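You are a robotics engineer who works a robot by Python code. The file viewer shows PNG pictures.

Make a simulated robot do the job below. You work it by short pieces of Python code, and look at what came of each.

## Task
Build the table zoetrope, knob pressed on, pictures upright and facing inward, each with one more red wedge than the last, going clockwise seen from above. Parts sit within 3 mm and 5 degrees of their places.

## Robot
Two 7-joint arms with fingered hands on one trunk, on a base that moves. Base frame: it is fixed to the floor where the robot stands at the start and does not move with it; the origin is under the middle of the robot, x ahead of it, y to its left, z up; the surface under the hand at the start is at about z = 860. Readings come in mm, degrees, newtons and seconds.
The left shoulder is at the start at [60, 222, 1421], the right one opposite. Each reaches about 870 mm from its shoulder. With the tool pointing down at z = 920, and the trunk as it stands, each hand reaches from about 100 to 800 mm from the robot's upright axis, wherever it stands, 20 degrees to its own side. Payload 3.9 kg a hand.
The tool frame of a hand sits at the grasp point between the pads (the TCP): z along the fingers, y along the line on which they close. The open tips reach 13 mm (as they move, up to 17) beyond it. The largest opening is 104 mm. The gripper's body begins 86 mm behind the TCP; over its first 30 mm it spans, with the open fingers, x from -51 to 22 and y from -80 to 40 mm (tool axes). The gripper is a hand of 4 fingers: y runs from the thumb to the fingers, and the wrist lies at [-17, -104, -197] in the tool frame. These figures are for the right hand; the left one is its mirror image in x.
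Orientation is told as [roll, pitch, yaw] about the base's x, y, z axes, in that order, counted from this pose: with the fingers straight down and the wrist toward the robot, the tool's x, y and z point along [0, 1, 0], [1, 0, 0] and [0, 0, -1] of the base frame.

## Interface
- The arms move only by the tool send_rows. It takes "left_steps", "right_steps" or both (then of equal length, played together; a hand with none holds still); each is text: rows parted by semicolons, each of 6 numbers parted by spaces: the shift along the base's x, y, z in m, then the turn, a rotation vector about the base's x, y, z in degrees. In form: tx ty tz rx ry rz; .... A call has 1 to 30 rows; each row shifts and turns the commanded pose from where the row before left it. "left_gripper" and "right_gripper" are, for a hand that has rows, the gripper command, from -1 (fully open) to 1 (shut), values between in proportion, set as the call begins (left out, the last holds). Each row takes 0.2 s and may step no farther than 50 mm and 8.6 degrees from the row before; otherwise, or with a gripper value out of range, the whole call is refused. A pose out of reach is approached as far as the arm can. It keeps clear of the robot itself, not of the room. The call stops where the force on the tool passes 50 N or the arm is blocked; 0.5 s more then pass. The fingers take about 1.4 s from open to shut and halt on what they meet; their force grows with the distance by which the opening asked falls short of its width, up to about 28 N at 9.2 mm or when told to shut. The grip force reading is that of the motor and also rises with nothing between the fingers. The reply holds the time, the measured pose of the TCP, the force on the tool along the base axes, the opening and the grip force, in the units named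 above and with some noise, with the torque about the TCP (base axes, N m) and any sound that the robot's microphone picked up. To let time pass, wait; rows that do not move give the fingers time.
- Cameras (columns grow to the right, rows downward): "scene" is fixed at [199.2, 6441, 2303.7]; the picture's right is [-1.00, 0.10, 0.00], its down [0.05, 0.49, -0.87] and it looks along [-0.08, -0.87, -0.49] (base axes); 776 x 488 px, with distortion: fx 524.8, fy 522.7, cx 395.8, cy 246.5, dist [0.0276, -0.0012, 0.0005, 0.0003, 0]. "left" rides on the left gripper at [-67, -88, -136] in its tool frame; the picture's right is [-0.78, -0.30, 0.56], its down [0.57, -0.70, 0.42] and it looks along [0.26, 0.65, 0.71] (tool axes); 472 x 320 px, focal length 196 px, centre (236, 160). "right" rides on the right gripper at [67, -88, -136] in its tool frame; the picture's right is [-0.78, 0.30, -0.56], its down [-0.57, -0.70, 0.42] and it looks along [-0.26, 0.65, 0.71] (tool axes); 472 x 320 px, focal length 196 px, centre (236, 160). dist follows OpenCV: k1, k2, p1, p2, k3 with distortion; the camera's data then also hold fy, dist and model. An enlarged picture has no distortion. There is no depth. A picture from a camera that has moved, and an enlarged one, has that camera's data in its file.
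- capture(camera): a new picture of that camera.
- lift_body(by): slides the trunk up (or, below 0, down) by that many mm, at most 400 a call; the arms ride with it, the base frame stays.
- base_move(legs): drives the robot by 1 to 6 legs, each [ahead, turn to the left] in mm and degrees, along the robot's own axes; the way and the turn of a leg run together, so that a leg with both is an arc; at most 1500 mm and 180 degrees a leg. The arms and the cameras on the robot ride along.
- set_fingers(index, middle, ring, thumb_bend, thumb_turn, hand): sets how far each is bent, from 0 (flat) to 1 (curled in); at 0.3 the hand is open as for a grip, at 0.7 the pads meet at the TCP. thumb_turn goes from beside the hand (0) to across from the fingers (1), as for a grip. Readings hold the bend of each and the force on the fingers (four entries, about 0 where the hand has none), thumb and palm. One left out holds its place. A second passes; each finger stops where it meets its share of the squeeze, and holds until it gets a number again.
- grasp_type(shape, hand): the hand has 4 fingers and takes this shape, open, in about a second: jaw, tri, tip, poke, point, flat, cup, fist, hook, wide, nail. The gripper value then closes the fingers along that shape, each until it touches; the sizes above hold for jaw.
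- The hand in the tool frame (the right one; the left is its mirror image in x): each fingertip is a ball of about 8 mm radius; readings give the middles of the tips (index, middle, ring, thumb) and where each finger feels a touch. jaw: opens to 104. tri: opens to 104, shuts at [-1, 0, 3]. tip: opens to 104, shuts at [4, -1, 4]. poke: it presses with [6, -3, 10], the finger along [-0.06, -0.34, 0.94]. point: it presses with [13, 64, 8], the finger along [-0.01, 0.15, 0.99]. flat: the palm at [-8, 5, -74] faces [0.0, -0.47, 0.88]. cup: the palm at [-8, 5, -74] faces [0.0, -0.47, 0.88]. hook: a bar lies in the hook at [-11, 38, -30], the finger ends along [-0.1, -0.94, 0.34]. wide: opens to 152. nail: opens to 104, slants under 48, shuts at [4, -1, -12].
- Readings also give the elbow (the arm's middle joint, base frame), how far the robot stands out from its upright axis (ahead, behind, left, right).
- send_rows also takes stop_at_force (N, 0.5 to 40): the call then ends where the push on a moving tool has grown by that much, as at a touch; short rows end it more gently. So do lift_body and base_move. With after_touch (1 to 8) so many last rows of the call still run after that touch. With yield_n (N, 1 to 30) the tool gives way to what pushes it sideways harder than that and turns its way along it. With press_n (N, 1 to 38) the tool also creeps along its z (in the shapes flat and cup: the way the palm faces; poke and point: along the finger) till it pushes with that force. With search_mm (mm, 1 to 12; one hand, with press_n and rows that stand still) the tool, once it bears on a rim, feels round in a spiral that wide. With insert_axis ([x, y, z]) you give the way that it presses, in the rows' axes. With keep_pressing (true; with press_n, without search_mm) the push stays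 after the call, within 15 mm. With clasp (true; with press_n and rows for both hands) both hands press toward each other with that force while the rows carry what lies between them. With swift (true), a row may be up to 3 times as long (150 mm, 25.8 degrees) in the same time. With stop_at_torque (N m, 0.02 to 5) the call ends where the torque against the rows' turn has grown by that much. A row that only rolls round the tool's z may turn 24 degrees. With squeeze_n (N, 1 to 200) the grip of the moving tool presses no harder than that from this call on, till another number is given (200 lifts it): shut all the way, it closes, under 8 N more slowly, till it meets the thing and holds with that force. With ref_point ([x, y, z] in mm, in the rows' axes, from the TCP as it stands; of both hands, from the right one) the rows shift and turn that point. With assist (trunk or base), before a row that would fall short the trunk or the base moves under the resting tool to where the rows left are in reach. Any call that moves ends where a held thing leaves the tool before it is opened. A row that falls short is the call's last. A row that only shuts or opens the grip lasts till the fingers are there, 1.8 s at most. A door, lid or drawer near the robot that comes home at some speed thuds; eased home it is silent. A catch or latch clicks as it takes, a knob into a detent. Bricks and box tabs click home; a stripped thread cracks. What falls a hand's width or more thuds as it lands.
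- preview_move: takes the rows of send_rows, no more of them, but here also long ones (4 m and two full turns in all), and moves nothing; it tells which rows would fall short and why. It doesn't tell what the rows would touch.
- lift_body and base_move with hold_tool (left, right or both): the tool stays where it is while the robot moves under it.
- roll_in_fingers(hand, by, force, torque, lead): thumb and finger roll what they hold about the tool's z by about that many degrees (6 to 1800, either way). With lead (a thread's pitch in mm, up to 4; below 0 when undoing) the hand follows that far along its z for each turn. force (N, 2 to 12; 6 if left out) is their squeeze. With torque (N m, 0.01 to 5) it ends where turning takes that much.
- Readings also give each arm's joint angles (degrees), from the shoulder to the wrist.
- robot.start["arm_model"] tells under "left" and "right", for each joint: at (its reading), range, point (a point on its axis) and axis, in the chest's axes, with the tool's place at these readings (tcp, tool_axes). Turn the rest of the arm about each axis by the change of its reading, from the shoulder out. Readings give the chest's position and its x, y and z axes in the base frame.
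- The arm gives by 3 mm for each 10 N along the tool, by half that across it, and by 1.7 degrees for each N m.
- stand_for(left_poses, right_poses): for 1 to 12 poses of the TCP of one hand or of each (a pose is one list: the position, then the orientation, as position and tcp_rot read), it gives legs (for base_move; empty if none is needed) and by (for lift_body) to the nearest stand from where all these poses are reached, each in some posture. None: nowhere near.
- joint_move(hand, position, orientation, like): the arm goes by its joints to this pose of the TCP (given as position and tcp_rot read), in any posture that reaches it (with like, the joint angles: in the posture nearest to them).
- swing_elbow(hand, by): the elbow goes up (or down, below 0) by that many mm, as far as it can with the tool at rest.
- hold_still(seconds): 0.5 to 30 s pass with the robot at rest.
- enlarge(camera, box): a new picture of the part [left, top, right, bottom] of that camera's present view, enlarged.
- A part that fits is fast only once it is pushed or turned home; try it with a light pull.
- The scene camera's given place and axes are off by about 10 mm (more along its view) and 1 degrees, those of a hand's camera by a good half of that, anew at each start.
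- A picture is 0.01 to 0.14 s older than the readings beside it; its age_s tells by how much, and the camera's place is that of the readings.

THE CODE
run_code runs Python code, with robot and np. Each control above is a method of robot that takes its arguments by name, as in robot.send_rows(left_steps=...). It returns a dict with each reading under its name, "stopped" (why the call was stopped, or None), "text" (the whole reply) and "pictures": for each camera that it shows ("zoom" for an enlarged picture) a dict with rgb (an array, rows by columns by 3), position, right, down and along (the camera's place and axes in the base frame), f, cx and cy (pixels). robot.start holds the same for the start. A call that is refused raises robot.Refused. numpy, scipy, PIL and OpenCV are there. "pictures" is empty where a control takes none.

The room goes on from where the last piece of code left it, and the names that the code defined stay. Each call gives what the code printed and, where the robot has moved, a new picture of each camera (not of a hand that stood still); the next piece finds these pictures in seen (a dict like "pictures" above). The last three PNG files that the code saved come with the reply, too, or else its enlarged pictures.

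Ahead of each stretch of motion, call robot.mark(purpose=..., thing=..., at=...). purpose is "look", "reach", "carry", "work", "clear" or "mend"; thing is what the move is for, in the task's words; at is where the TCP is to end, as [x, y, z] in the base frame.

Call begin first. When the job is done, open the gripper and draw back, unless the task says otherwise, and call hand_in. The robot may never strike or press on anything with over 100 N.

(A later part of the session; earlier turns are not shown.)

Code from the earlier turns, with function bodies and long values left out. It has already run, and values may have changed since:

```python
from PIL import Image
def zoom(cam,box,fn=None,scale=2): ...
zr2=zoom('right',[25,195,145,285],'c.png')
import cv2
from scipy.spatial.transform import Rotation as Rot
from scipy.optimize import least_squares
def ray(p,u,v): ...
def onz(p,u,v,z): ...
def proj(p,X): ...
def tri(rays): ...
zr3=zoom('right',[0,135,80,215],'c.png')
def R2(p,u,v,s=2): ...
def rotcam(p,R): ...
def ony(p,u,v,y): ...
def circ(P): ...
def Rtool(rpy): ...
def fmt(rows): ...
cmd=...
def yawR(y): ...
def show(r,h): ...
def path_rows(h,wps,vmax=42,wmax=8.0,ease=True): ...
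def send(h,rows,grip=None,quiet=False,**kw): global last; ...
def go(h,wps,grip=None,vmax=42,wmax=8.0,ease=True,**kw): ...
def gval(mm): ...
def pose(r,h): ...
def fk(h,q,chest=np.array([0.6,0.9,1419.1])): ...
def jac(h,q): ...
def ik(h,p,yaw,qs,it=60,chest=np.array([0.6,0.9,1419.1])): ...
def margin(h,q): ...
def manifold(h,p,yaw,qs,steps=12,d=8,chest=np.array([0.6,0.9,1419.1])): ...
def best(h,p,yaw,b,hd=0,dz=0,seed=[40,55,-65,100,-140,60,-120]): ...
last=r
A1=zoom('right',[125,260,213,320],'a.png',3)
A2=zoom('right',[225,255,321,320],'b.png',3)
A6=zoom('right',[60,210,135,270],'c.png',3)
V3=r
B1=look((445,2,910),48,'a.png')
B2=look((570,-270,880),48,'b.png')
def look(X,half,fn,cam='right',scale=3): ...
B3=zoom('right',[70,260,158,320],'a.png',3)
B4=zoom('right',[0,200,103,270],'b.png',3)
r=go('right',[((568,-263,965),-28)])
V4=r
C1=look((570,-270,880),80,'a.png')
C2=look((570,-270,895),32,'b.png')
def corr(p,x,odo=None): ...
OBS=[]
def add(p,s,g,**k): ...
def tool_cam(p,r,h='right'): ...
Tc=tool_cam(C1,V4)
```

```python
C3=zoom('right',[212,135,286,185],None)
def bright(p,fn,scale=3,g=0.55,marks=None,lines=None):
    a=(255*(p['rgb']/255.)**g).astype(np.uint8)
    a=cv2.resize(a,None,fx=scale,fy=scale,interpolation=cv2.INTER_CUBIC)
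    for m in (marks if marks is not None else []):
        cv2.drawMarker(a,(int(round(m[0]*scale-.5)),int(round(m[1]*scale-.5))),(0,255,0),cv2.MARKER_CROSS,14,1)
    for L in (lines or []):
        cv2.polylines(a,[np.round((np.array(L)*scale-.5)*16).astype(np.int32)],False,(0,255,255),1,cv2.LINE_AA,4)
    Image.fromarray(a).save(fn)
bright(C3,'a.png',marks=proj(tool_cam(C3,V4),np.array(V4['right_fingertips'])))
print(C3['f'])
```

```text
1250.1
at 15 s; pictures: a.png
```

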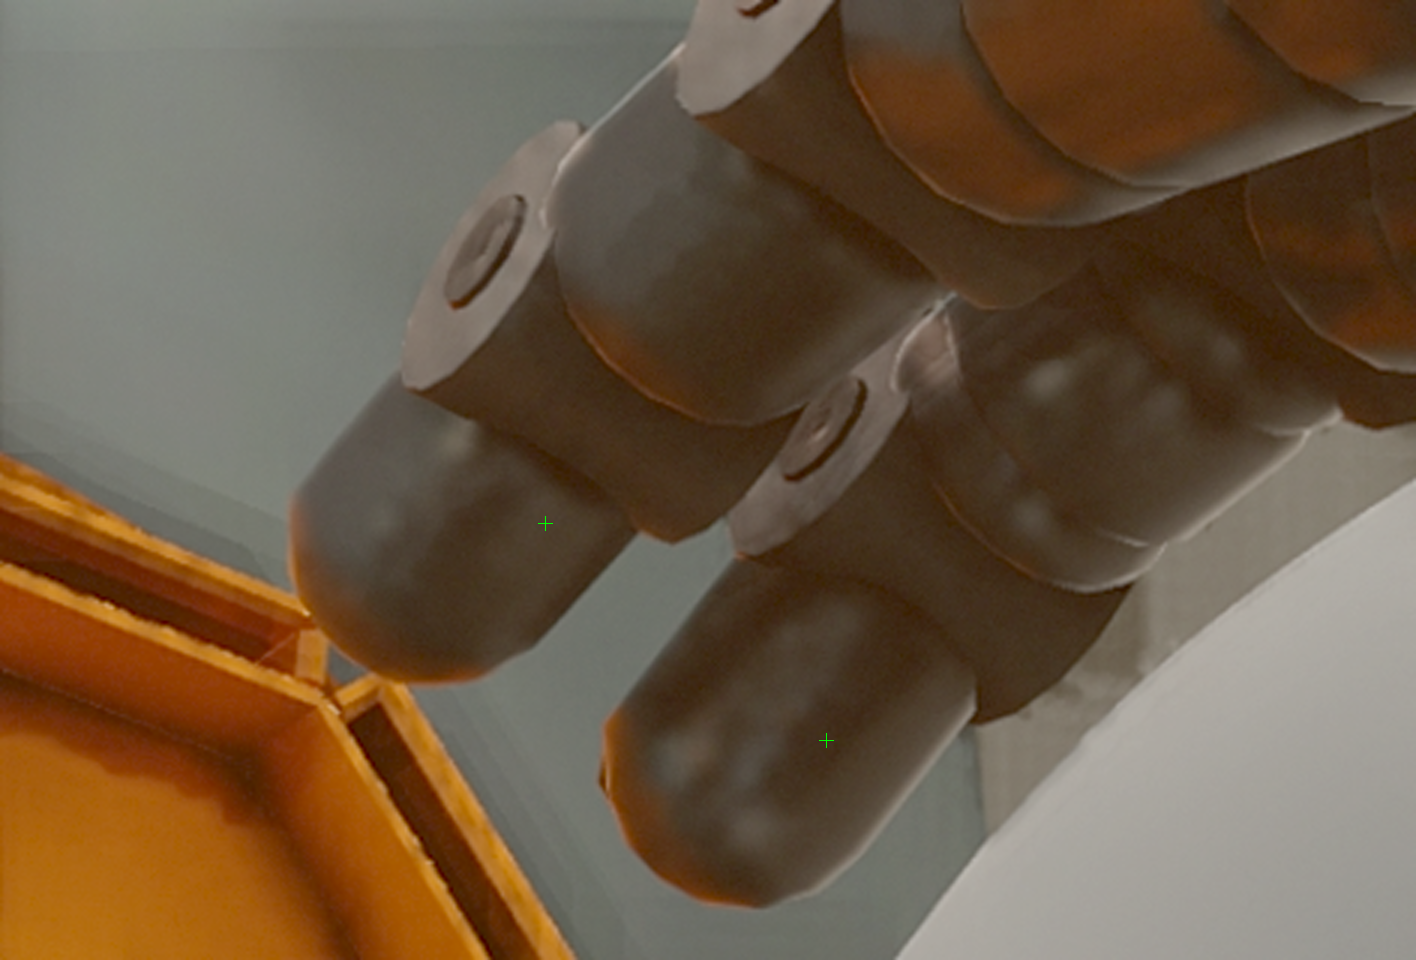

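```python
TIPS=[(tool_cam(C3,V4),3,428,545,np.array([10,38.8,3.7])),(tool_cam(C3,V4),3,742,768,np.array([-11,40,4.5]))]
def BA(OBS,verbose=True,tips=True,sig_pos=0.3,sig_rot=0.06,px=0.12):
    names=sorted({o[4] for o in OBS}); groups=sorted({o[5] for o in OBS})
    X0=[]
    for n in names:
        rs=[ray(o[0],o[2]/o[1],o[3]/o[1]) for o in OBS if o[4]==n]
        X0.append(tri(rs)[0] if len({o[5] for o in OBS if o[4]==n})>1 else rs[0][0]+rs[0][1]*(878-rs[0][0][2])/rs[0][1][2])
    ng=len(groups)
    def unpack(v): return v[:6],v[6:9],v[9:9+6*ng].reshape(ng,6),dict(zip(names,v[9+6*ng:].reshape(-1,3)))
    def res(v,det=False):
        x,odo,G,P=unpack(v);out=[];D=[]
        for p,s,u,w,n,g in OBS:
            q=corr(p,x+G[groups.index(g)],odo if g==0 else None)
            e=(proj(q,P[n])[0]-np.array([u,w])/s)*196/p['f'];out+=list(e/px);D.append((n,g,e))
        if tips:
            for p,s,u,w,X in TIPS:
                e=(proj(corr(p,x),X)[0]-np.array([u,w])/s)*196/p['f'];out+=list(e/1.2);D.append(('tip',-1,e))
        out+=list(x[:3]/np.radians(0.6))+list(x[3:]/5)+list(odo/[8,8,0.01])
        out+=list((G[:,:3]/np.radians(sig_rot)).ravel())+list((G[:,3:]/sig_pos).ravel())
        if 'sp' in P and 'wa' in P: out+=list((P['sp']-P['wa'])[:2]/0.1)
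        if 's1' in P: out+=list(((P['s1']+P['s2'])/2-P['sp'])[:2]/0.15)+[(P['s1'][2]-P['s2'][2])/0.15]
        if 'r1' in P: out+=[(P['r1'][2]-P['r2'][2])/0.3]
        for pre,hub in (('v','hub'),('w',None)):
            vs=[n for n in names if n[0]==pre and n[1:].isdigit()]
            if len(vs)>2:
                Z=np.array([P[n] for n in vs]);k=np.array([int(n[1:]) for n in vs])
                A=np.c_[np.ones(len(k)),np.exp(1j*k*np.pi/4)];zc=Z[:,0]+1j*Z[:,1]
                sol=np.linalg.lstsq(A,zc,rcond=None)[0];e=zc-A@sol
                out+=list(e.real/0.2)+list(e.imag/0.2)+list((Z[:,2]-Z[:,2].mean())/0.2)
                if hub in P: out+=[(P[hub][0]-sol[0].real)/0.2,(P[hub][1]-sol[0].imag)/0.2]
                if det: print(pre,'octagon centre',np.round(sol[0],2),'R',abs(sol[1]).round(2),'angle',np.degrees(np.angle(sol[1])).round(2),'z',Z[:,2].mean().round(2))
        return D if det else np.array(out)
    s=least_squares(res,np.r_[np.zeros(9+6*ng),np.ravel(X0)],x_scale='jac',loss='soft_l1',f_scale=2)
    x,odo,G,P=unpack(s.x)
    cov=np.linalg.pinv(s.jac.T@s.jac);sd=np.sqrt(np.diag(cov))
    if verbose:
        print('cost',s.cost.round(1),'rot deg',np.degrees(x[:3]),'+-',np.degrees(sd[:3]),'trans',x[3:],'+-',sd[3:6],'odo',odo[:2],np.degrees(odo[2]))
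        for i,n in enumerate(names): print(n,P[n],'+-',sd[9+6*ng+3*i:12+6*ng+3*i])
        D=res(s.x,True);print('big res',[(n,g,e.round(2)) for n,g,e in D if np.abs(e).max()>0.25])
        print('G rot',np.degrees(G[:,:3]).round(2).tolist(),'G pos',G[:,3:].round(2).tolist())
    return x,P
xc,P=BA(OBS)
x2,P2=BA(OBS,tips=False,verbose=False);print(np.degrees(x2[:3]),x2[3:],P2['hub'],P2['sp'])
```

```text
cost 48.8 rot deg [ 0.02  0.42 -0.03] +- [0.13 0.14 0.16] trans [ 3.46 -0.85 -1.72] +- [0.92 0.92 4.21] odo [-0.57  2.12] 0.045463595609533954
hub [ 573.06 -274.58  904.79] +- [2.03 2.73 3.67]
r1 [506.   134.81 911.86] +- [2.98 1.82 3.94]
r2 [467.72 137.92 911.92] +- [2.93 1.72 3.94]
s1 [453.86  45.79 880.32] +- [2.63 1.8  3.85]
s2 [446.1  -45.21 880.32] +- [2.35 1.92 3.85]
sp [449.96   0.31 969.91] +- [2.47 1.84 3.79]
v0 [ 652.05 -259.49  878.64] +- [2.31 2.94 3.73]
v1 [ 618.28 -207.74  878.64] +- [2.33 2.69 3.73]
v2 [ 558.32 -195.7   878.79] +- [2.18 2.48 3.73]
v3 [ 507.   -228.74  878.72] +- [1.97 2.42 3.73]
v4 [ 494.13 -289.52  878.71] +- [1.8  2.55 3.72]
v5 [ 527.76 -341.21  878.94] +- [1.78 2.79 3.73]
v6 [ 588.09 -353.6   878.77] +- [1.9  3.01 3.73]
v7 [ 640.   -319.82  878.94] +- [2.12 3.07 3.72]
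wa [449.88   0.3  915.91] +- [2.48 1.84 3.83]
v octagon centre (573.2-274.48j) R 80.49 angle 10.72 z 878.77
big res [('v2', 1, array([-0.01,  0.34])), ('v4', 2, array([0.45, 0.04])), ('v3', 3, array([0.34, 0.21])), ('v4', 3, array([-0.33, -0.06])), ('v7', 3, array([-0.01,  0.38])), ('tip', -1, array([0.59, 0.2 ])), ('tip', -1, array([-0.47, -0.65]))]
G rot [[0.01, 0.01, 0.0], [0.01, 0.0, -0.11], [0.01, 0.02, 0.02], [-0.04, -0.03, 0.07]] G pos [[-0.03, 0.02, 0.04], [0.04, 0.1, -0.2], [0.12, -0.24, 0.16], [-0.12, 0.12, -0.01]]
[ 0.04  0.36 -0.02] [ 1.72  3.13 -0.77] [ 570.   -273.81  902.19] [447.15   0.   967.16]
at 15 s; pictures: none, as the robot has not moved
```

```python
def axes(yaw):
    a=np.radians(yaw);return np.array([-np.sin(a),np.cos(a),0]),np.array([np.cos(a),np.sin(a),0])  # tool x, tool y in base
ex,ey=axes(-28)
hub=P['hub'].copy()
tgt=np.r_[hub[:2],893]-1.2*ey+0.5*ex
off=cmd['right'][0]-np.array(last['right_position']);print('cmd-meas',off,tgt)
r=go('right',[(tgt+off+[0,0,30],-28),(tgt+off,-28)],vmax=25,grip=gval(50)); V5=r
D1=look((573,-274,900),40,'a.png')
zsx=zoom('scene',[305,78,335,97],'b.png')
```

```text
cmd-meas [ 0.9  0.4 -0.3] [ 572.23 -273.57  893.  ]
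t 15.8 stopped None
  position [574.4, -276.0, 911.6]
  tcp_rot [0.5, -2.1, -27.6]
  force [-4.4, -1.0, 29.7]
  ft_torque [-0.37, -0.83, -0.11]
  opening 47.4
  grip_force 0.1
  finger forces [22.3, 7.2, 0.0, 0.1, 0.0, 0.0]
  fingertips [[9.2, 30.4, 3.3], [-11.1, 30.5, 3.1], [-30.2, -6.4, -54.2], [0.3, -32.3, 2.7]]
  joint angles [6.6, 52.9, -15.5, 69.5, -144.1, 36.6, -146.5]
  elbow [157.3, -236.2, 1241.7]
  ["right joints allow a turn about the tool's z of: [100.0, -10.0]", 'stops so far: 1']
at 16 s; pictures: scene, right, left, a.png, b.png
```

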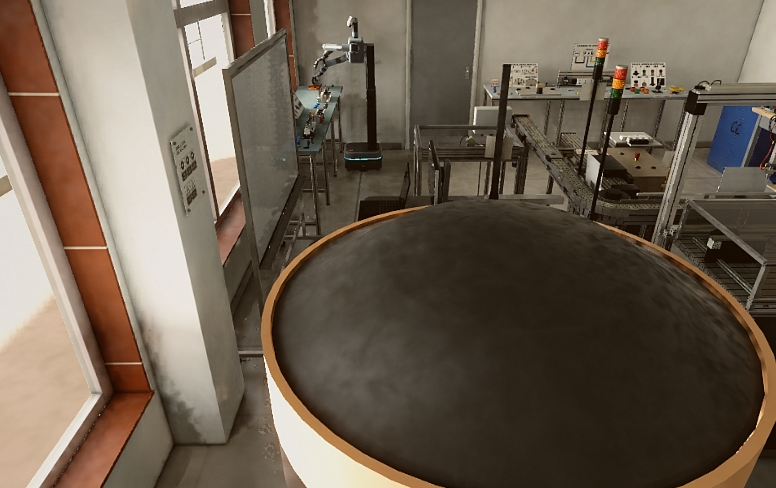

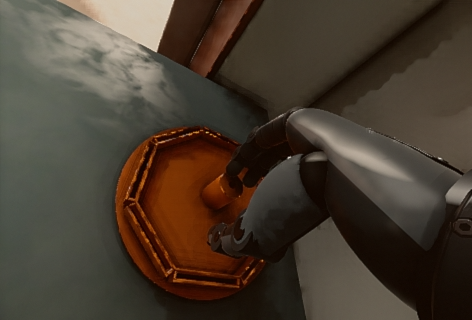

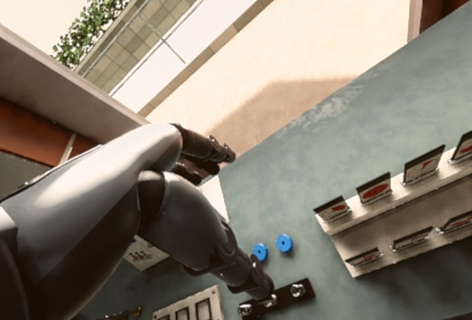

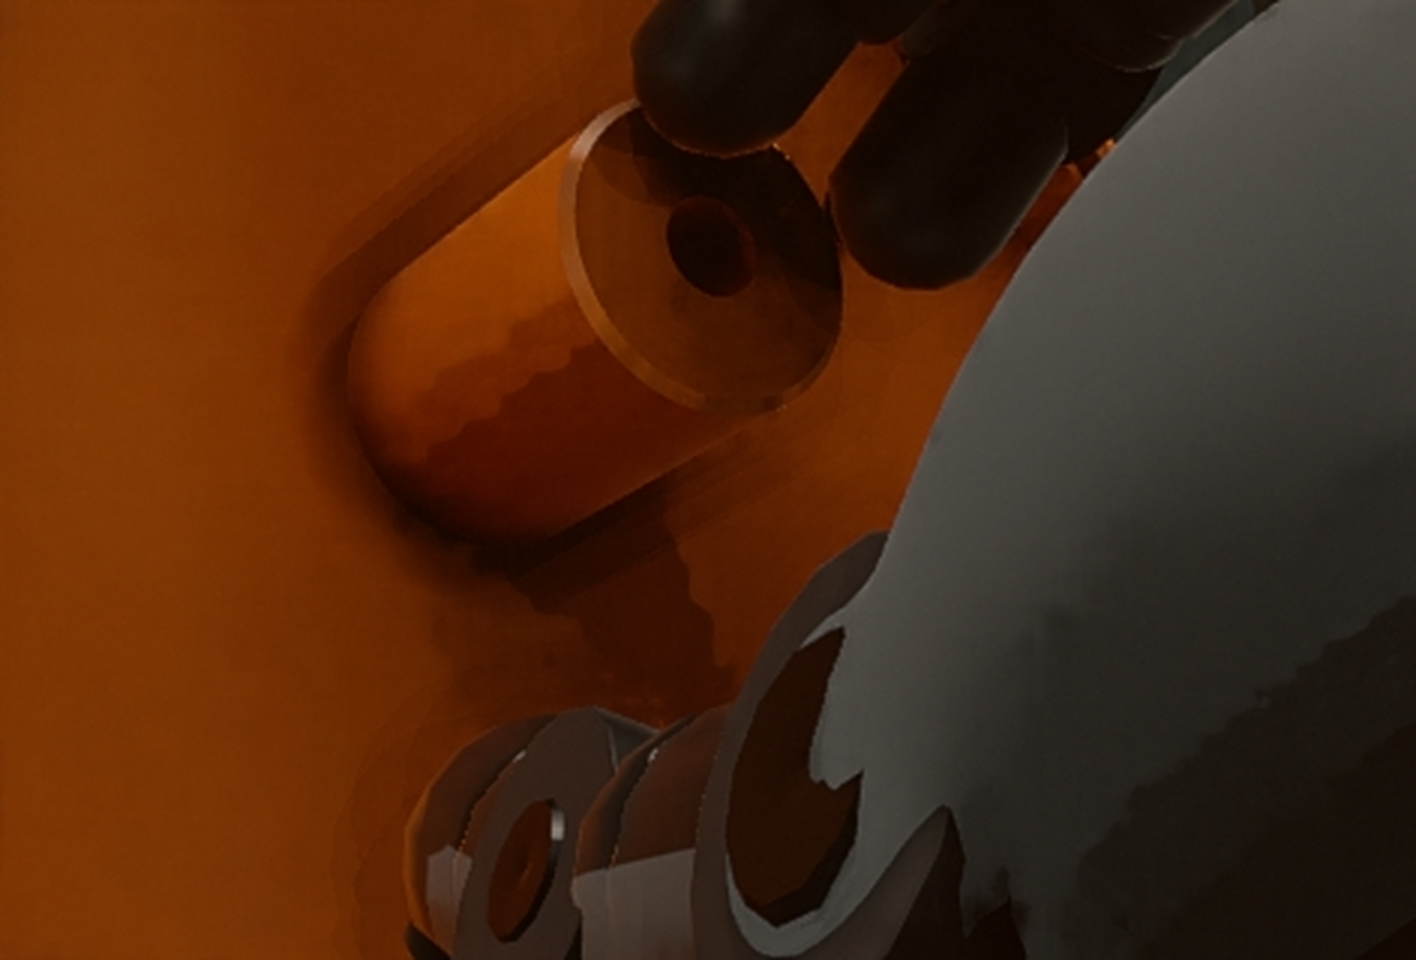

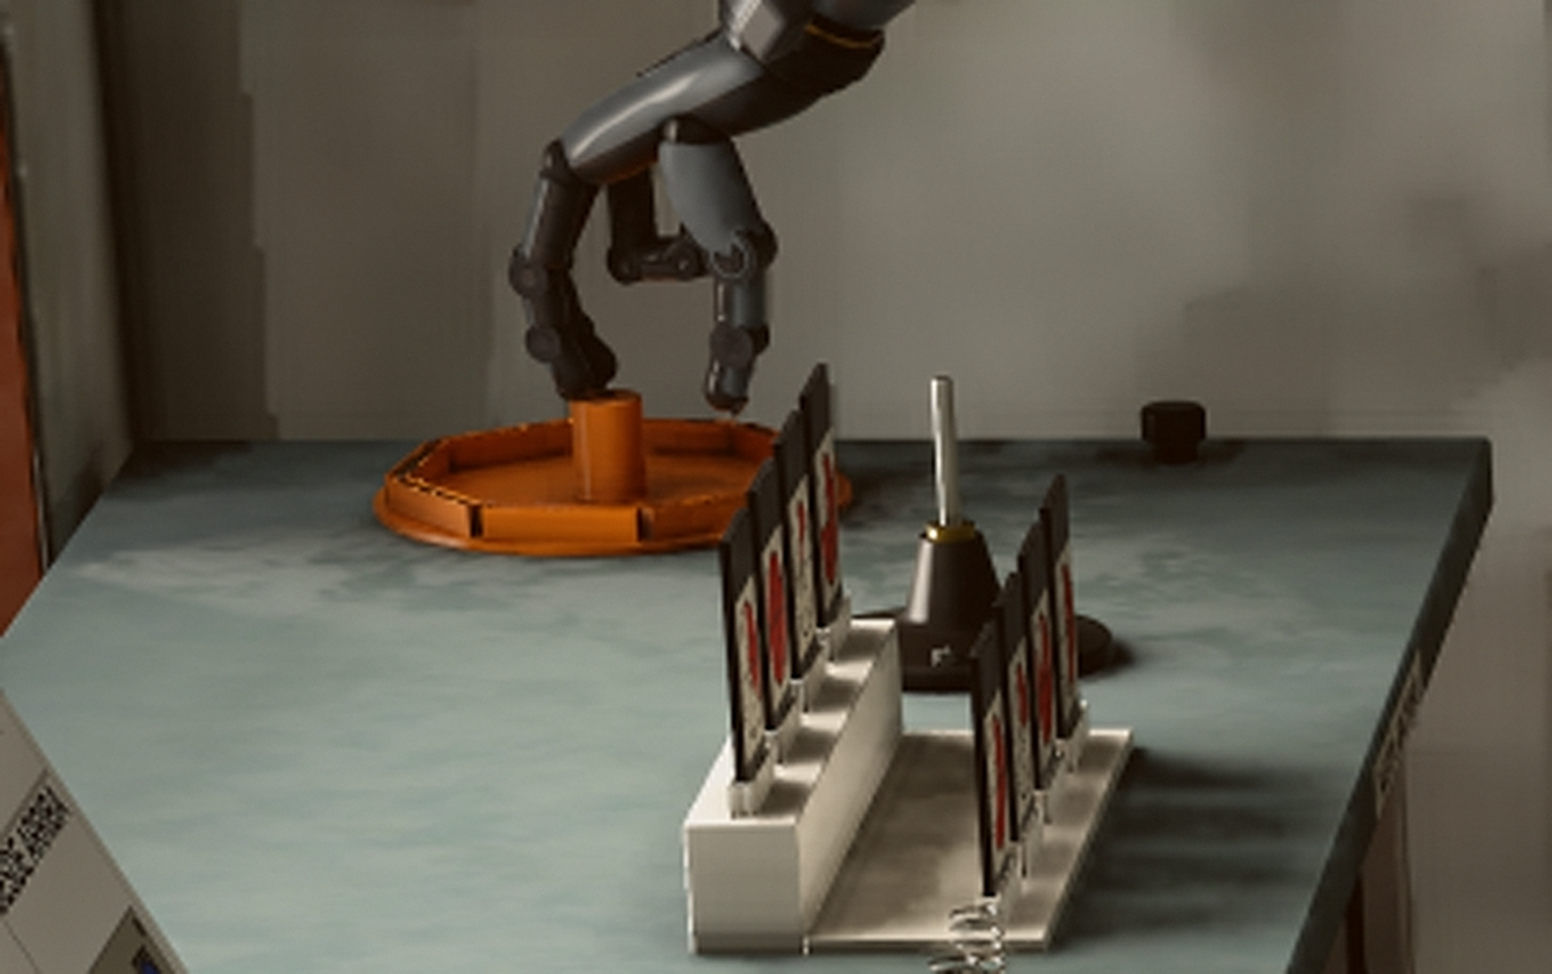

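```python
print(V4['text']);print();print(V5['text'])
for z in (901,905):
    print(onz(corr(D1,xc),712/3,247/3,z))
print(D1['position'],D1['along'])
r=robot.capture(camera='right');print(r['text'])
D2=zoom('right',[100,115,300,305],'a.png',3)
```

```text
t: 14.5
left_position: [473.1, 473.2, 1229.7]
left_tcp_rot: [0.0, 0.0, -1.3]
left_force: [0.6, 0.0, 0.3]
left_ft_torque: [-0.01, 0.02, -0.03]
left_opening: 103.7
left_grip_force: 0.1
left_shape: jaw
left_bend: [0.3, 0.3, 0.3, 0.3, 0.98]
left_finger forces: [0.0, 0.0, 0.0, 0.1, 0.0, 0.0]
left_fingertips: [[-12.5, 59.2, 2.6], [11.1, 60.3, 4.6], [35.6, 59.6, 0.5], [-0.4, -60.0, 1.1]]
left_joint angles: [-27.5, 97.7, 30.2, 131.3, -106.0, 58.5, -135.4]
left_elbow: [117.7, 722.2, 1467.6]
right_position: [567.1, -263.4, 965.3]
right_tcp_rot: [0.1, 0.4, -27.6]
right_force: [0.1, 0.1, 0.3]
right_ft_torque: [0.01, -0.02, 0.0]
right_opening: 62.3
right_grip_force: 0.2
right_shape: tri
right_bend: [0.46, 0.46, 0.95, 0.46, 0.99]
right_finger forces: [0.0, 0.0, 0.0, 0.0, 0.0, 0.1]
right_fingertips: [[9.7, 39.4, 3.2], [-11.0, 40.0, 4.5], [-30.2, -6.4, -54.2], [-0.1, -39.3, 3.2]]
right_joint angles: [3.5, 59.6, -12.7, 81.8, -140.8, 46.6, -143.1]
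right_elbow: [139.5, -256.0, 1268.2]
right joints allow a turn about the tool's z of: [130.0, -20.0]
trunk travel left (down, up): [-872.0, 68.0]
robot x, y, heading: [39.8, 214.9, -1.3]
stands out: [603.0, 243.0, 582.0, 556.0]
chest position: [38.4, 213.8, 1418.0]
chest axes: [[0.9997, -0.0231, -0.0001], [0.0231, 0.9997, 0.0002], [0.0001, -0.0002, 1.0]]
stops so far: 1

t: 15.8
left_position: [467.3, 475.3, 1230.2]
left_tcp_rot: [-0.2, -0.2, -1.4]
left_force: [-1.1, -0.1, -0.4]
left_ft_torque: [-0.02, -0.01, -0.01]
left_opening: 103.7
left_grip_force: 0.1
left_shape: jaw
left_bend: [0.3, 0.3, 0.3, 0.3, 0.98]
left_finger forces: [0.0, 0.1, 0.1, 0.0, 0.1, 0.0]
left_fingertips: [[-12.5, 59.2, 2.6], [11.1, 60.3, 4.6], [35.6, 59.6, 0.5], [-0.4, -60.0, 1.1]]
left_joint angles: [-27.6, 97.8, 30.0, 131.3, -106.2, 58.3, -135.3]
left_elbow: [120.7, 720.7, 1465.6]
right_position: [574.4, -276.0, 911.6]
right_tcp_rot: [0.5, -2.1, -27.6]
right_force: [-4.4, -1.0, 29.7]
right_ft_torque: [-0.37, -0.83, -0.11]
right_opening: 47.4
right_grip_force: 0.1
right_shape: tri
right_bend: [0.53, 0.53, 0.95, 0.52, 1.0]
right_finger forces: [22.3, 7.2, 0.0, 0.1, 0.0, 0.0]
right_fingertips: [[9.2, 30.4, 3.3], [-11.1, 30.5, 3.1], [-30.2, -6.4, -54.2], [0.3, -32.3, 2.7]]
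right_touch: [[7.0, 31.8, 11.5], [-8.5, 28.1, 10.2], -, -]
right_joint angles: [6.6, 52.9, -15.5, 69.5, -144.1, 36.6, -146.5]
right_elbow: [157.3, -236.2, 1241.7]
right joints allow a turn about the tool's z of: [100.0, -10.0]
trunk travel left (down, up): [-872.0, 68.0]
robot x, y, heading: [39.7, 215.0, -1.4]
stands out: [606.0, 243.0, 586.0, 549.0]
chest position: [32.6, 218.6, 1419.4]
chest axes: [[0.9997, -0.024, 0.0042], [0.024, 0.9997, -0.0028], [-0.0041, 0.0029, 1.0]]
stops so far: 1
[ 593.87 -282.32  901.  ]
[ 591.91 -279.38  905.  ]
[ 522.3 -172.5 1044.5] [ 0.48 -0.54 -0.69]
taken
at 16 s; pictures: a.png
```

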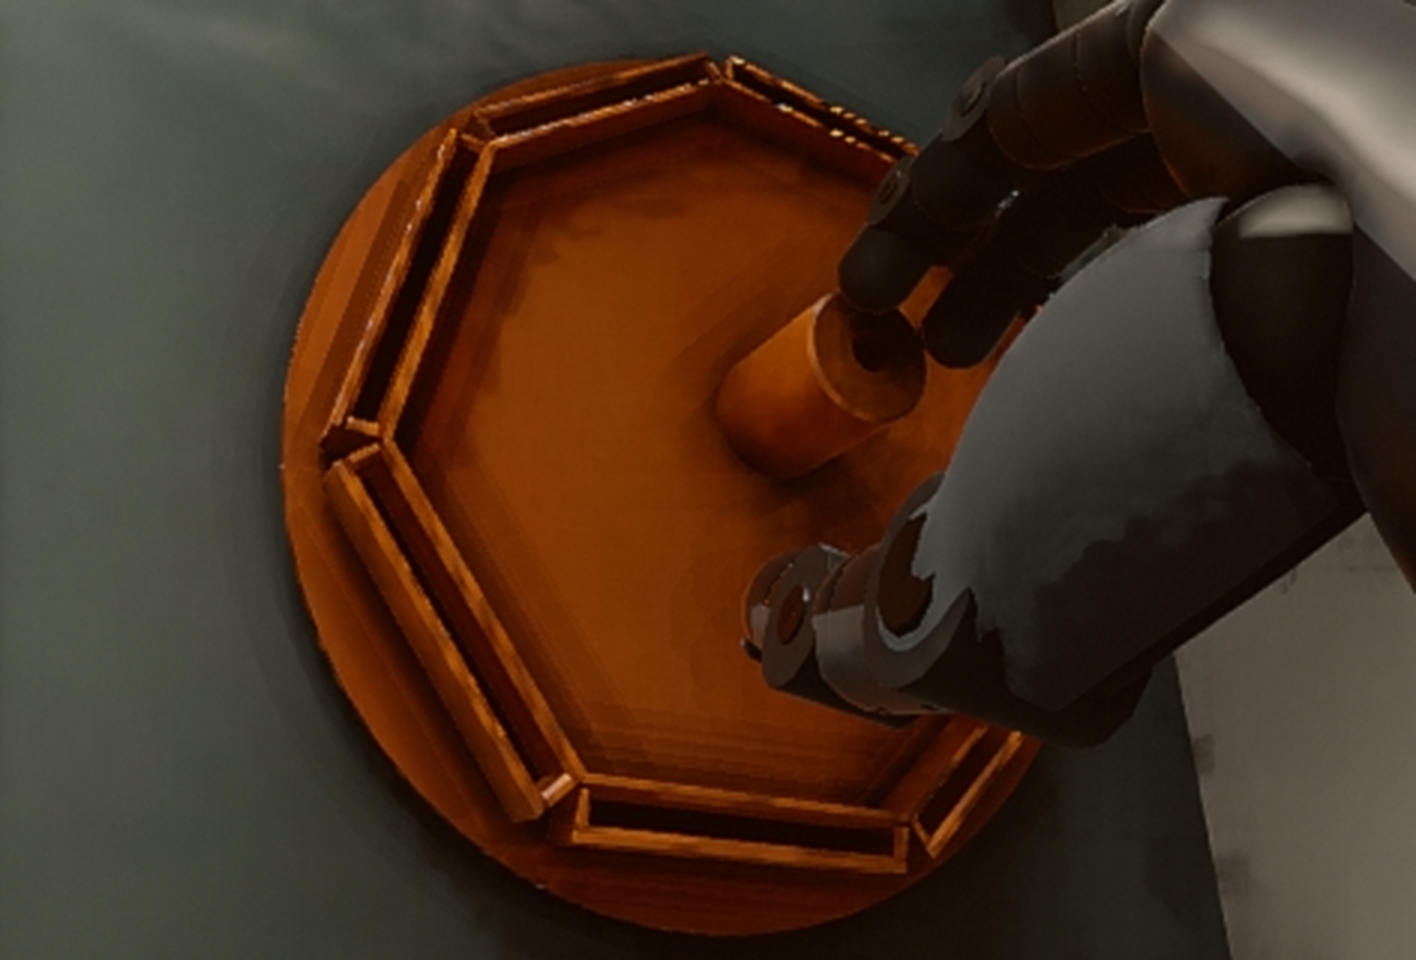

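```python
robot.mark(purpose='mend',thing='drum',at=[592,-281,890])
c=cmd['right'][0].copy()
r=go('right',[(np.r_[c[:2],926],-28),((592.5,-281,926),-28)],vmax=15,grip=gval(64)); V6=r
E1=look((593,-282,900),36,'a.png')
E2=look((593,-282,880),96,'b.png')
print(cmd['right'][0],r['chest position'])
```

```text
t 17.4 stopped None
  position [590.8, -281.4, 925.3]
  tcp_rot [0.0, 0.1, -27.9]
  force [-0.5, -0.9, 0.0]
  ft_torque [-0.04, -0.01, 0.0]
  opening 63.9
  grip_force 0.0
  finger forces [0.1, 0.0, 0.1, 0.1, 0.1, 0.0]
  fingertips [[10.6, 39.3, 3.9], [-11.4, 39.7, 4.1], [-30.2, -6.4, -54.2], [0.3, -40.9, 3.6]]
  joint angles [10.3, 54.3, -16.6, 67.7, -140.4, 40.3, -148.9]
  elbow [170.6, -240.0, 1251.3]
  ["right joints allow a turn about the tool's z of: [100.0, -10.0]", 'stops so far: 1']
[ 592.5 -281.   926. ] [37.9, 214.7, 1417.2]
at 17 s; pictures: scene, right, left, a.png, b.png
```

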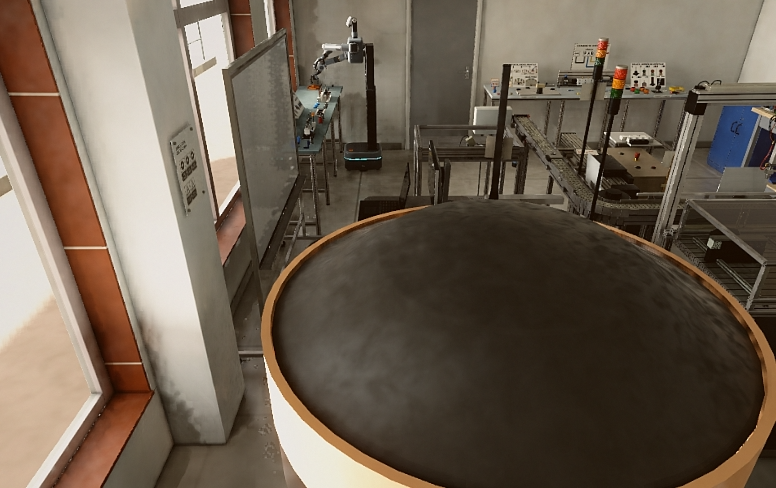

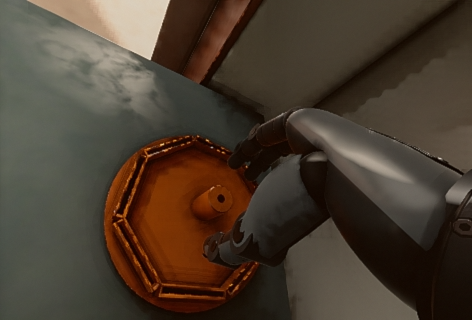

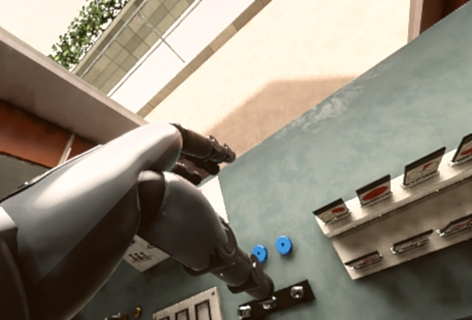

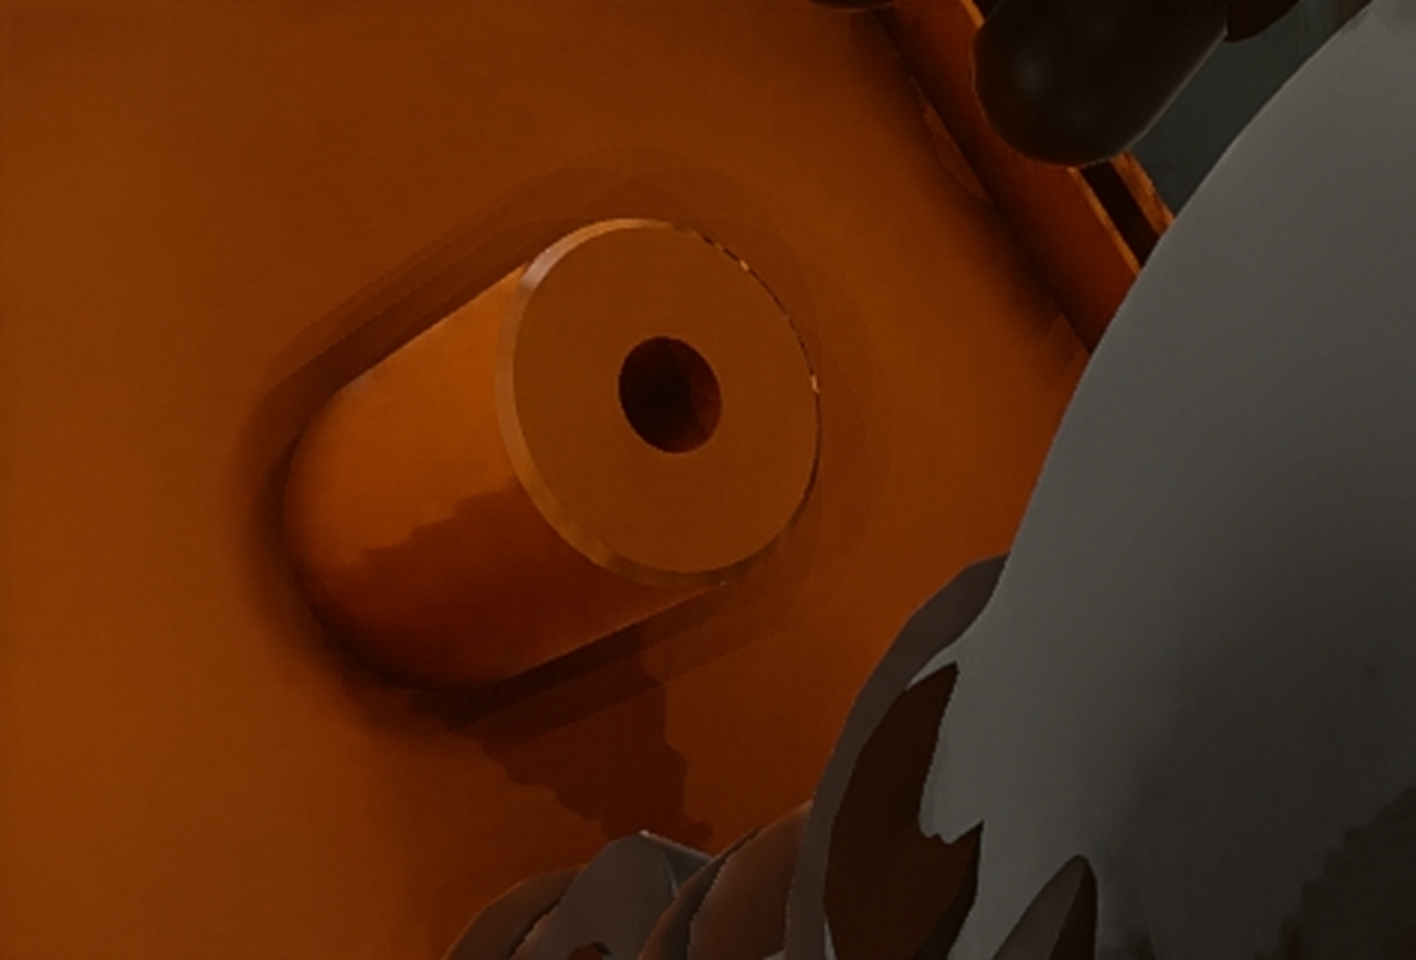

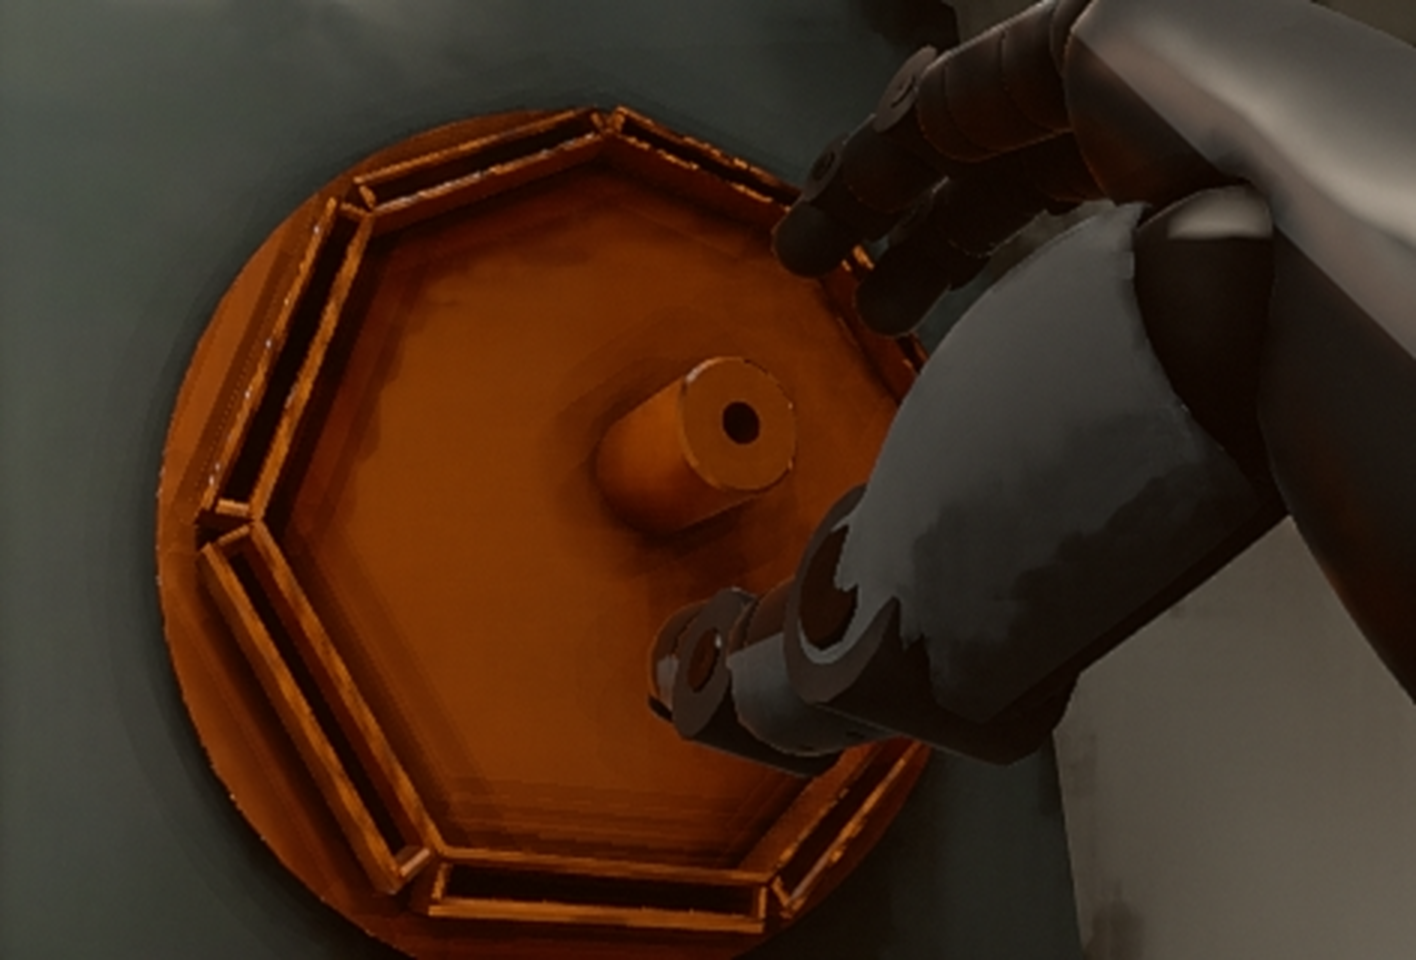

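```python
for z in (901.7,905):
    print(z,onz(corr(E1,xc),670/3,395/3,z))
Vs=np.array([onz(corr(E2,xc),u/3,v/3,878.8) for u,v in [(609,133),(371,212),(255,520),(440,850),(772,877)]])
def octfit(Z,k):
    A=np.c_[np.ones(len(k)),np.exp(1j*np.array(k)*np.pi/4)];zc=Z[:,0]+1j*Z[:,1]
    sol=np.linalg.lstsq(A,zc,rcond=None)[0]
    return np.array([sol[0].real,sol[0].imag]),abs(sol[1]),np.degrees(np.angle(sol[1])),np.abs(zc-A@sol)
print(octfit(Vs,range(5)))
zsx2=zoom('scene',[305,78,335,97],'b.png')
```

```text
901.7 [ 599.59 -283.94  901.7 ]
905 [ 598.48 -281.9   905.  ]
(array([ 598.86, -281.78]), np.float64(80.56415752749244), np.float64(10.78556717040322), array([0.72, 0.39, 0.2 , 0.71, 0.88]))
at 17 s; pictures: b.png
```

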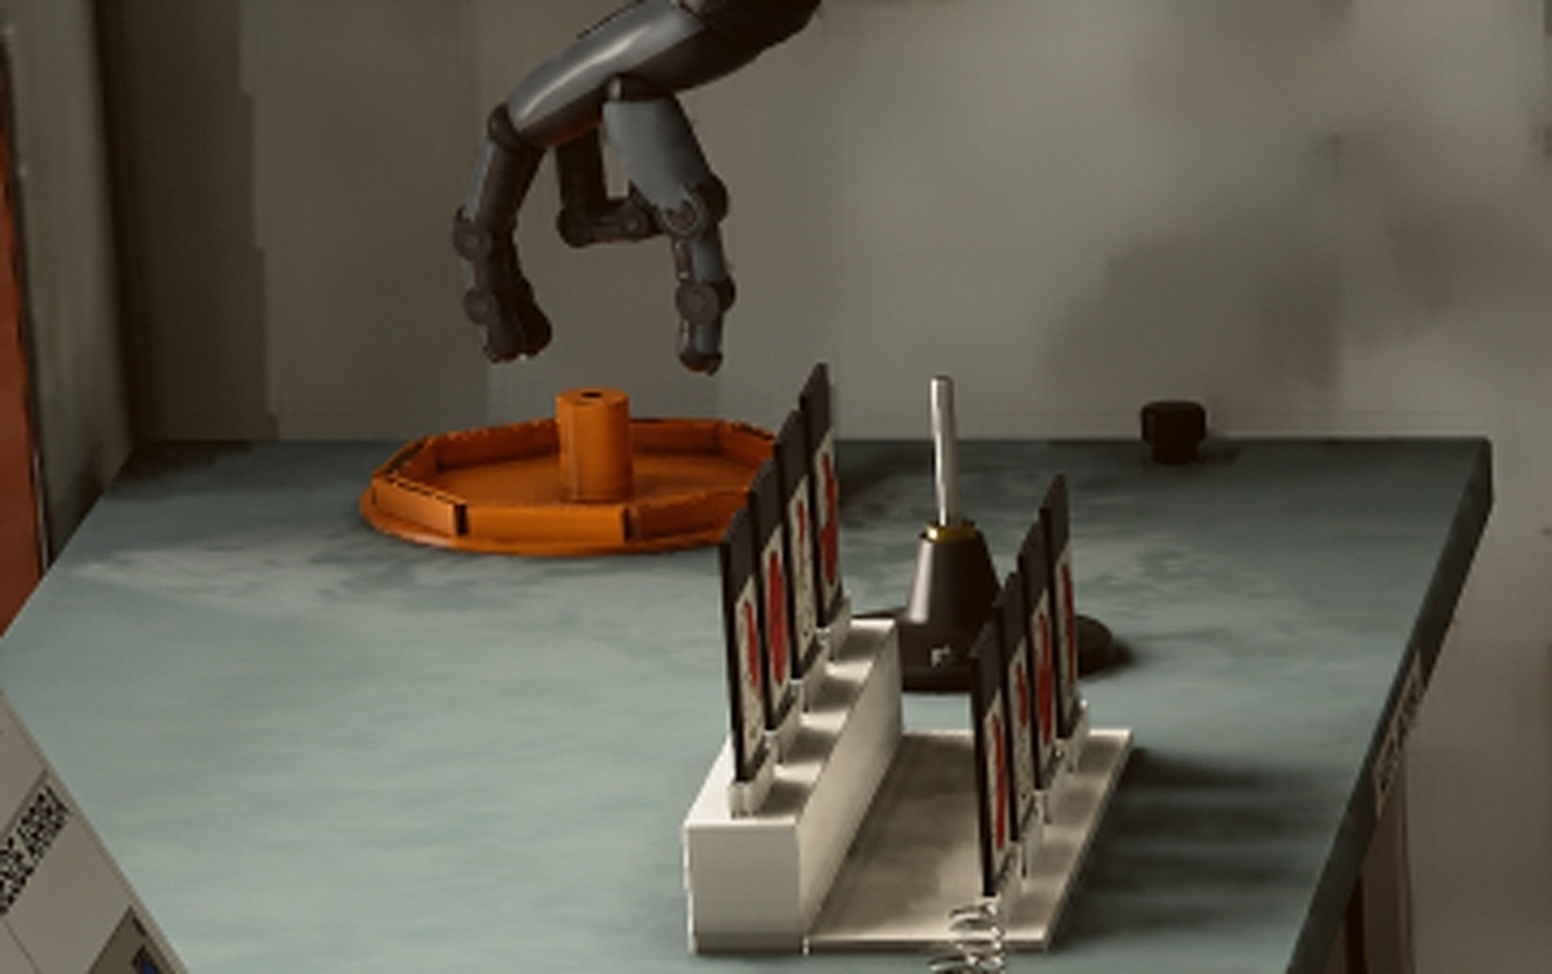

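```python
robot.mark(purpose='reach',thing='drum',at=[598,-282.5,891])
off=cmd['right'][0]-np.array(last['right_position'])
tg=np.array([598.0,-282.4,891])+off*0.7
r=go('right',[(np.r_[tg[:2],920],-28),(tg,-28)],vmax=5,ease=False,stop_at_force=4); V7=r
F1=look((599,-283,900),36,'a.png')
print(cmd['right'][0],r['chest position'])
```

```text
t 19.4 stopped None
  position [597.7, -282.9, 890.3]
  tcp_rot [0.0, 0.2, -27.9]
  force [0.5, 0.2, -0.7]
  ft_torque [0.02, 0.01, -0.01]
  opening 63.9
  grip_force 0.1
  finger forces [0.1, 0.0, 0.1, 0.0, 0.0, 0.1]
  fingertips [[10.6, 39.3, 3.9], [-11.4, 39.7, 4.1], [-30.2, -6.4, -54.2], [0.3, -40.9, 3.6]]
  joint angles [14.9, 50.9, -21.4, 57.7, -139.5, 34.4, -151.1]
  elbow [191.2, -226.6, 1245.1]
  ["right joints allow a turn about the tool's z of: [80.0, -10.0]", 'stops so far: 1']
[ 599.19 -282.12  891.49] [39.0, 213.2, 1419.9]
at 19 s; pictures: scene, right, a.png
```

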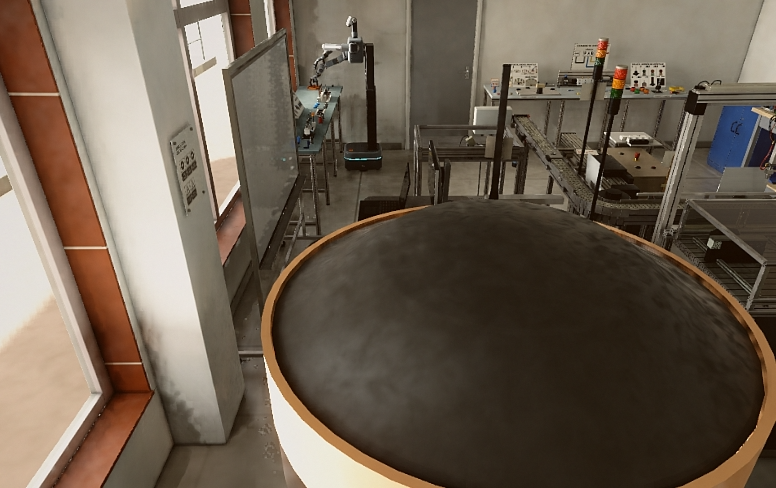

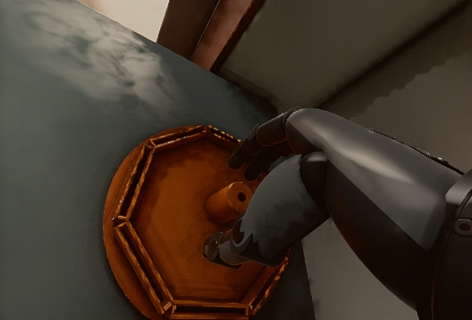

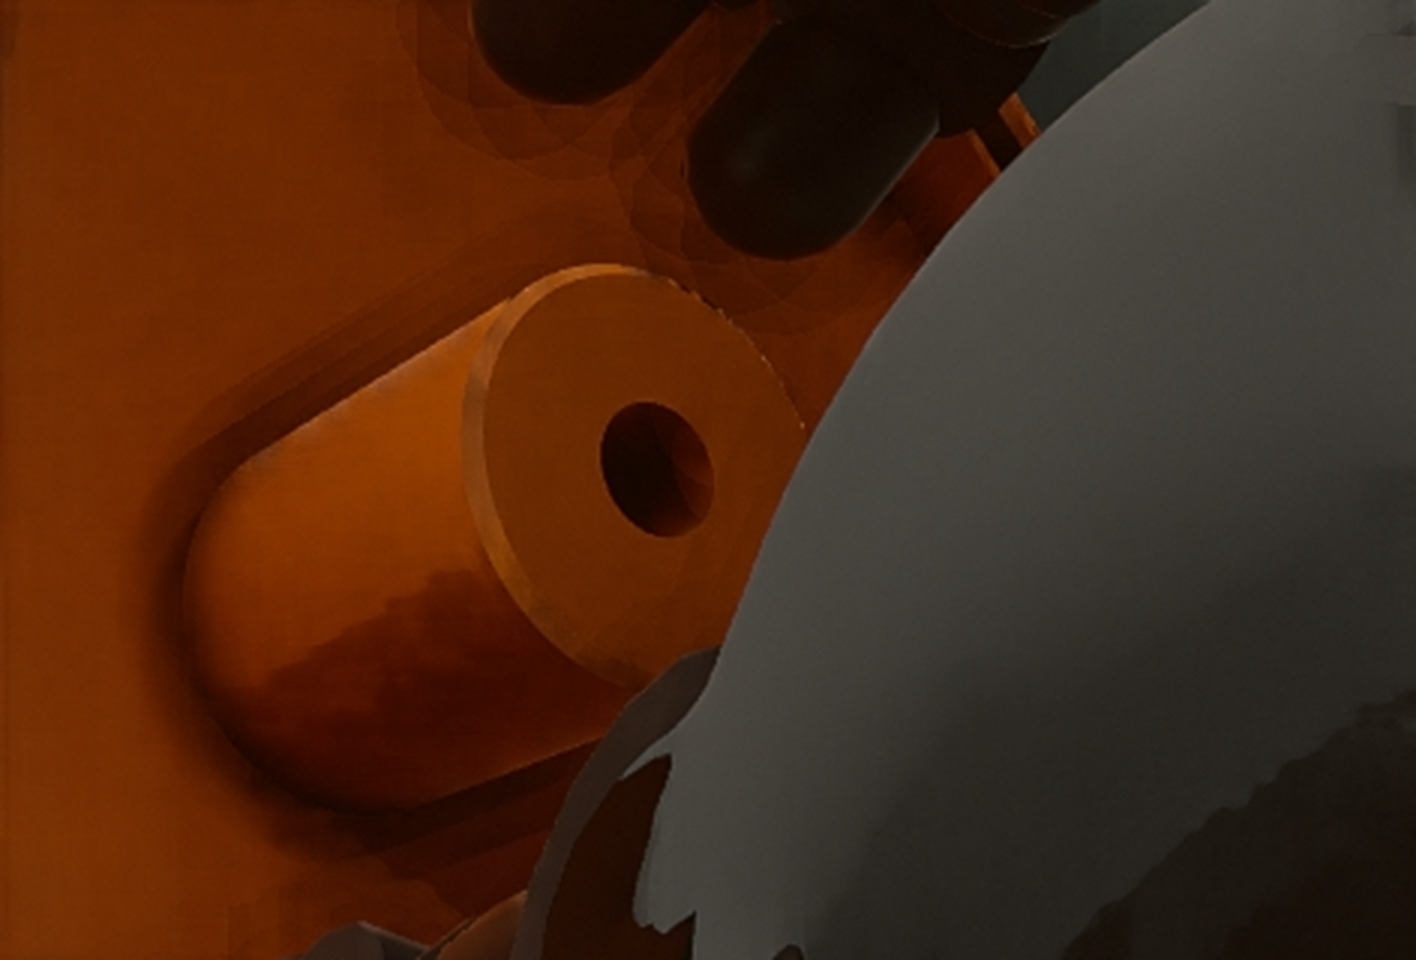

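```python
print(onz(corr(F1,xc),657/3,469/3,905),onz(corr(F1,xc),657/3,469/3,901.7),tri([ray(corr(F1,xc),657/3,469/3),ray(corr(E1,xc),670/3,395/3)]))
r=send('right',[np.zeros(6)],grip=1,squeeze_n=20); V8=r
print(r.get('right_touch'))
G1=look((599,-283,900),36,'a.png')
G2=look((599,-283,880),100,'b.png')
```

```text
[ 598.63 -281.14  905.  ] [ 599.8  -283.69  901.7 ] (array([ 600.29, -285.01,  899.98]), [np.float64(0.11634449745517138), np.float64(0.11634449745492949)])
t 21.9 stopped None
  position [597.6, -282.9, 890.4]
  tcp_rot [0.0, 0.1, -27.9]
  force [-0.1, -0.6, -0.6]
  ft_torque [-0.03, -0.01, 0.03]
  opening 19.6
  grip_force 14.2
  finger forces [5.0, 6.1, 0.1, 0.0, 10.9, 0.0]
  fingertips [[7.3, 13.8, 4.3], [-11.4, 16.0, 4.0], [-30.4, -6.7, -58.6], [-0.3, -19.7, 2.4]]
  joint angles [14.9, 50.9, -21.4, 57.7, -139.6, 34.4, -151.0]
  elbow [191.2, -226.6, 1245.1]
  ["right joints allow a turn about the tool's z of: [80.0, -10.0]", 'stops so far: 1']
[[5.6, 10.5, 4.1], [-9.4, 10.5, 4.0], None, [-1.0, -13.9, 2.5]]
at 22 s; pictures: scene, right, a.png, b.png
```

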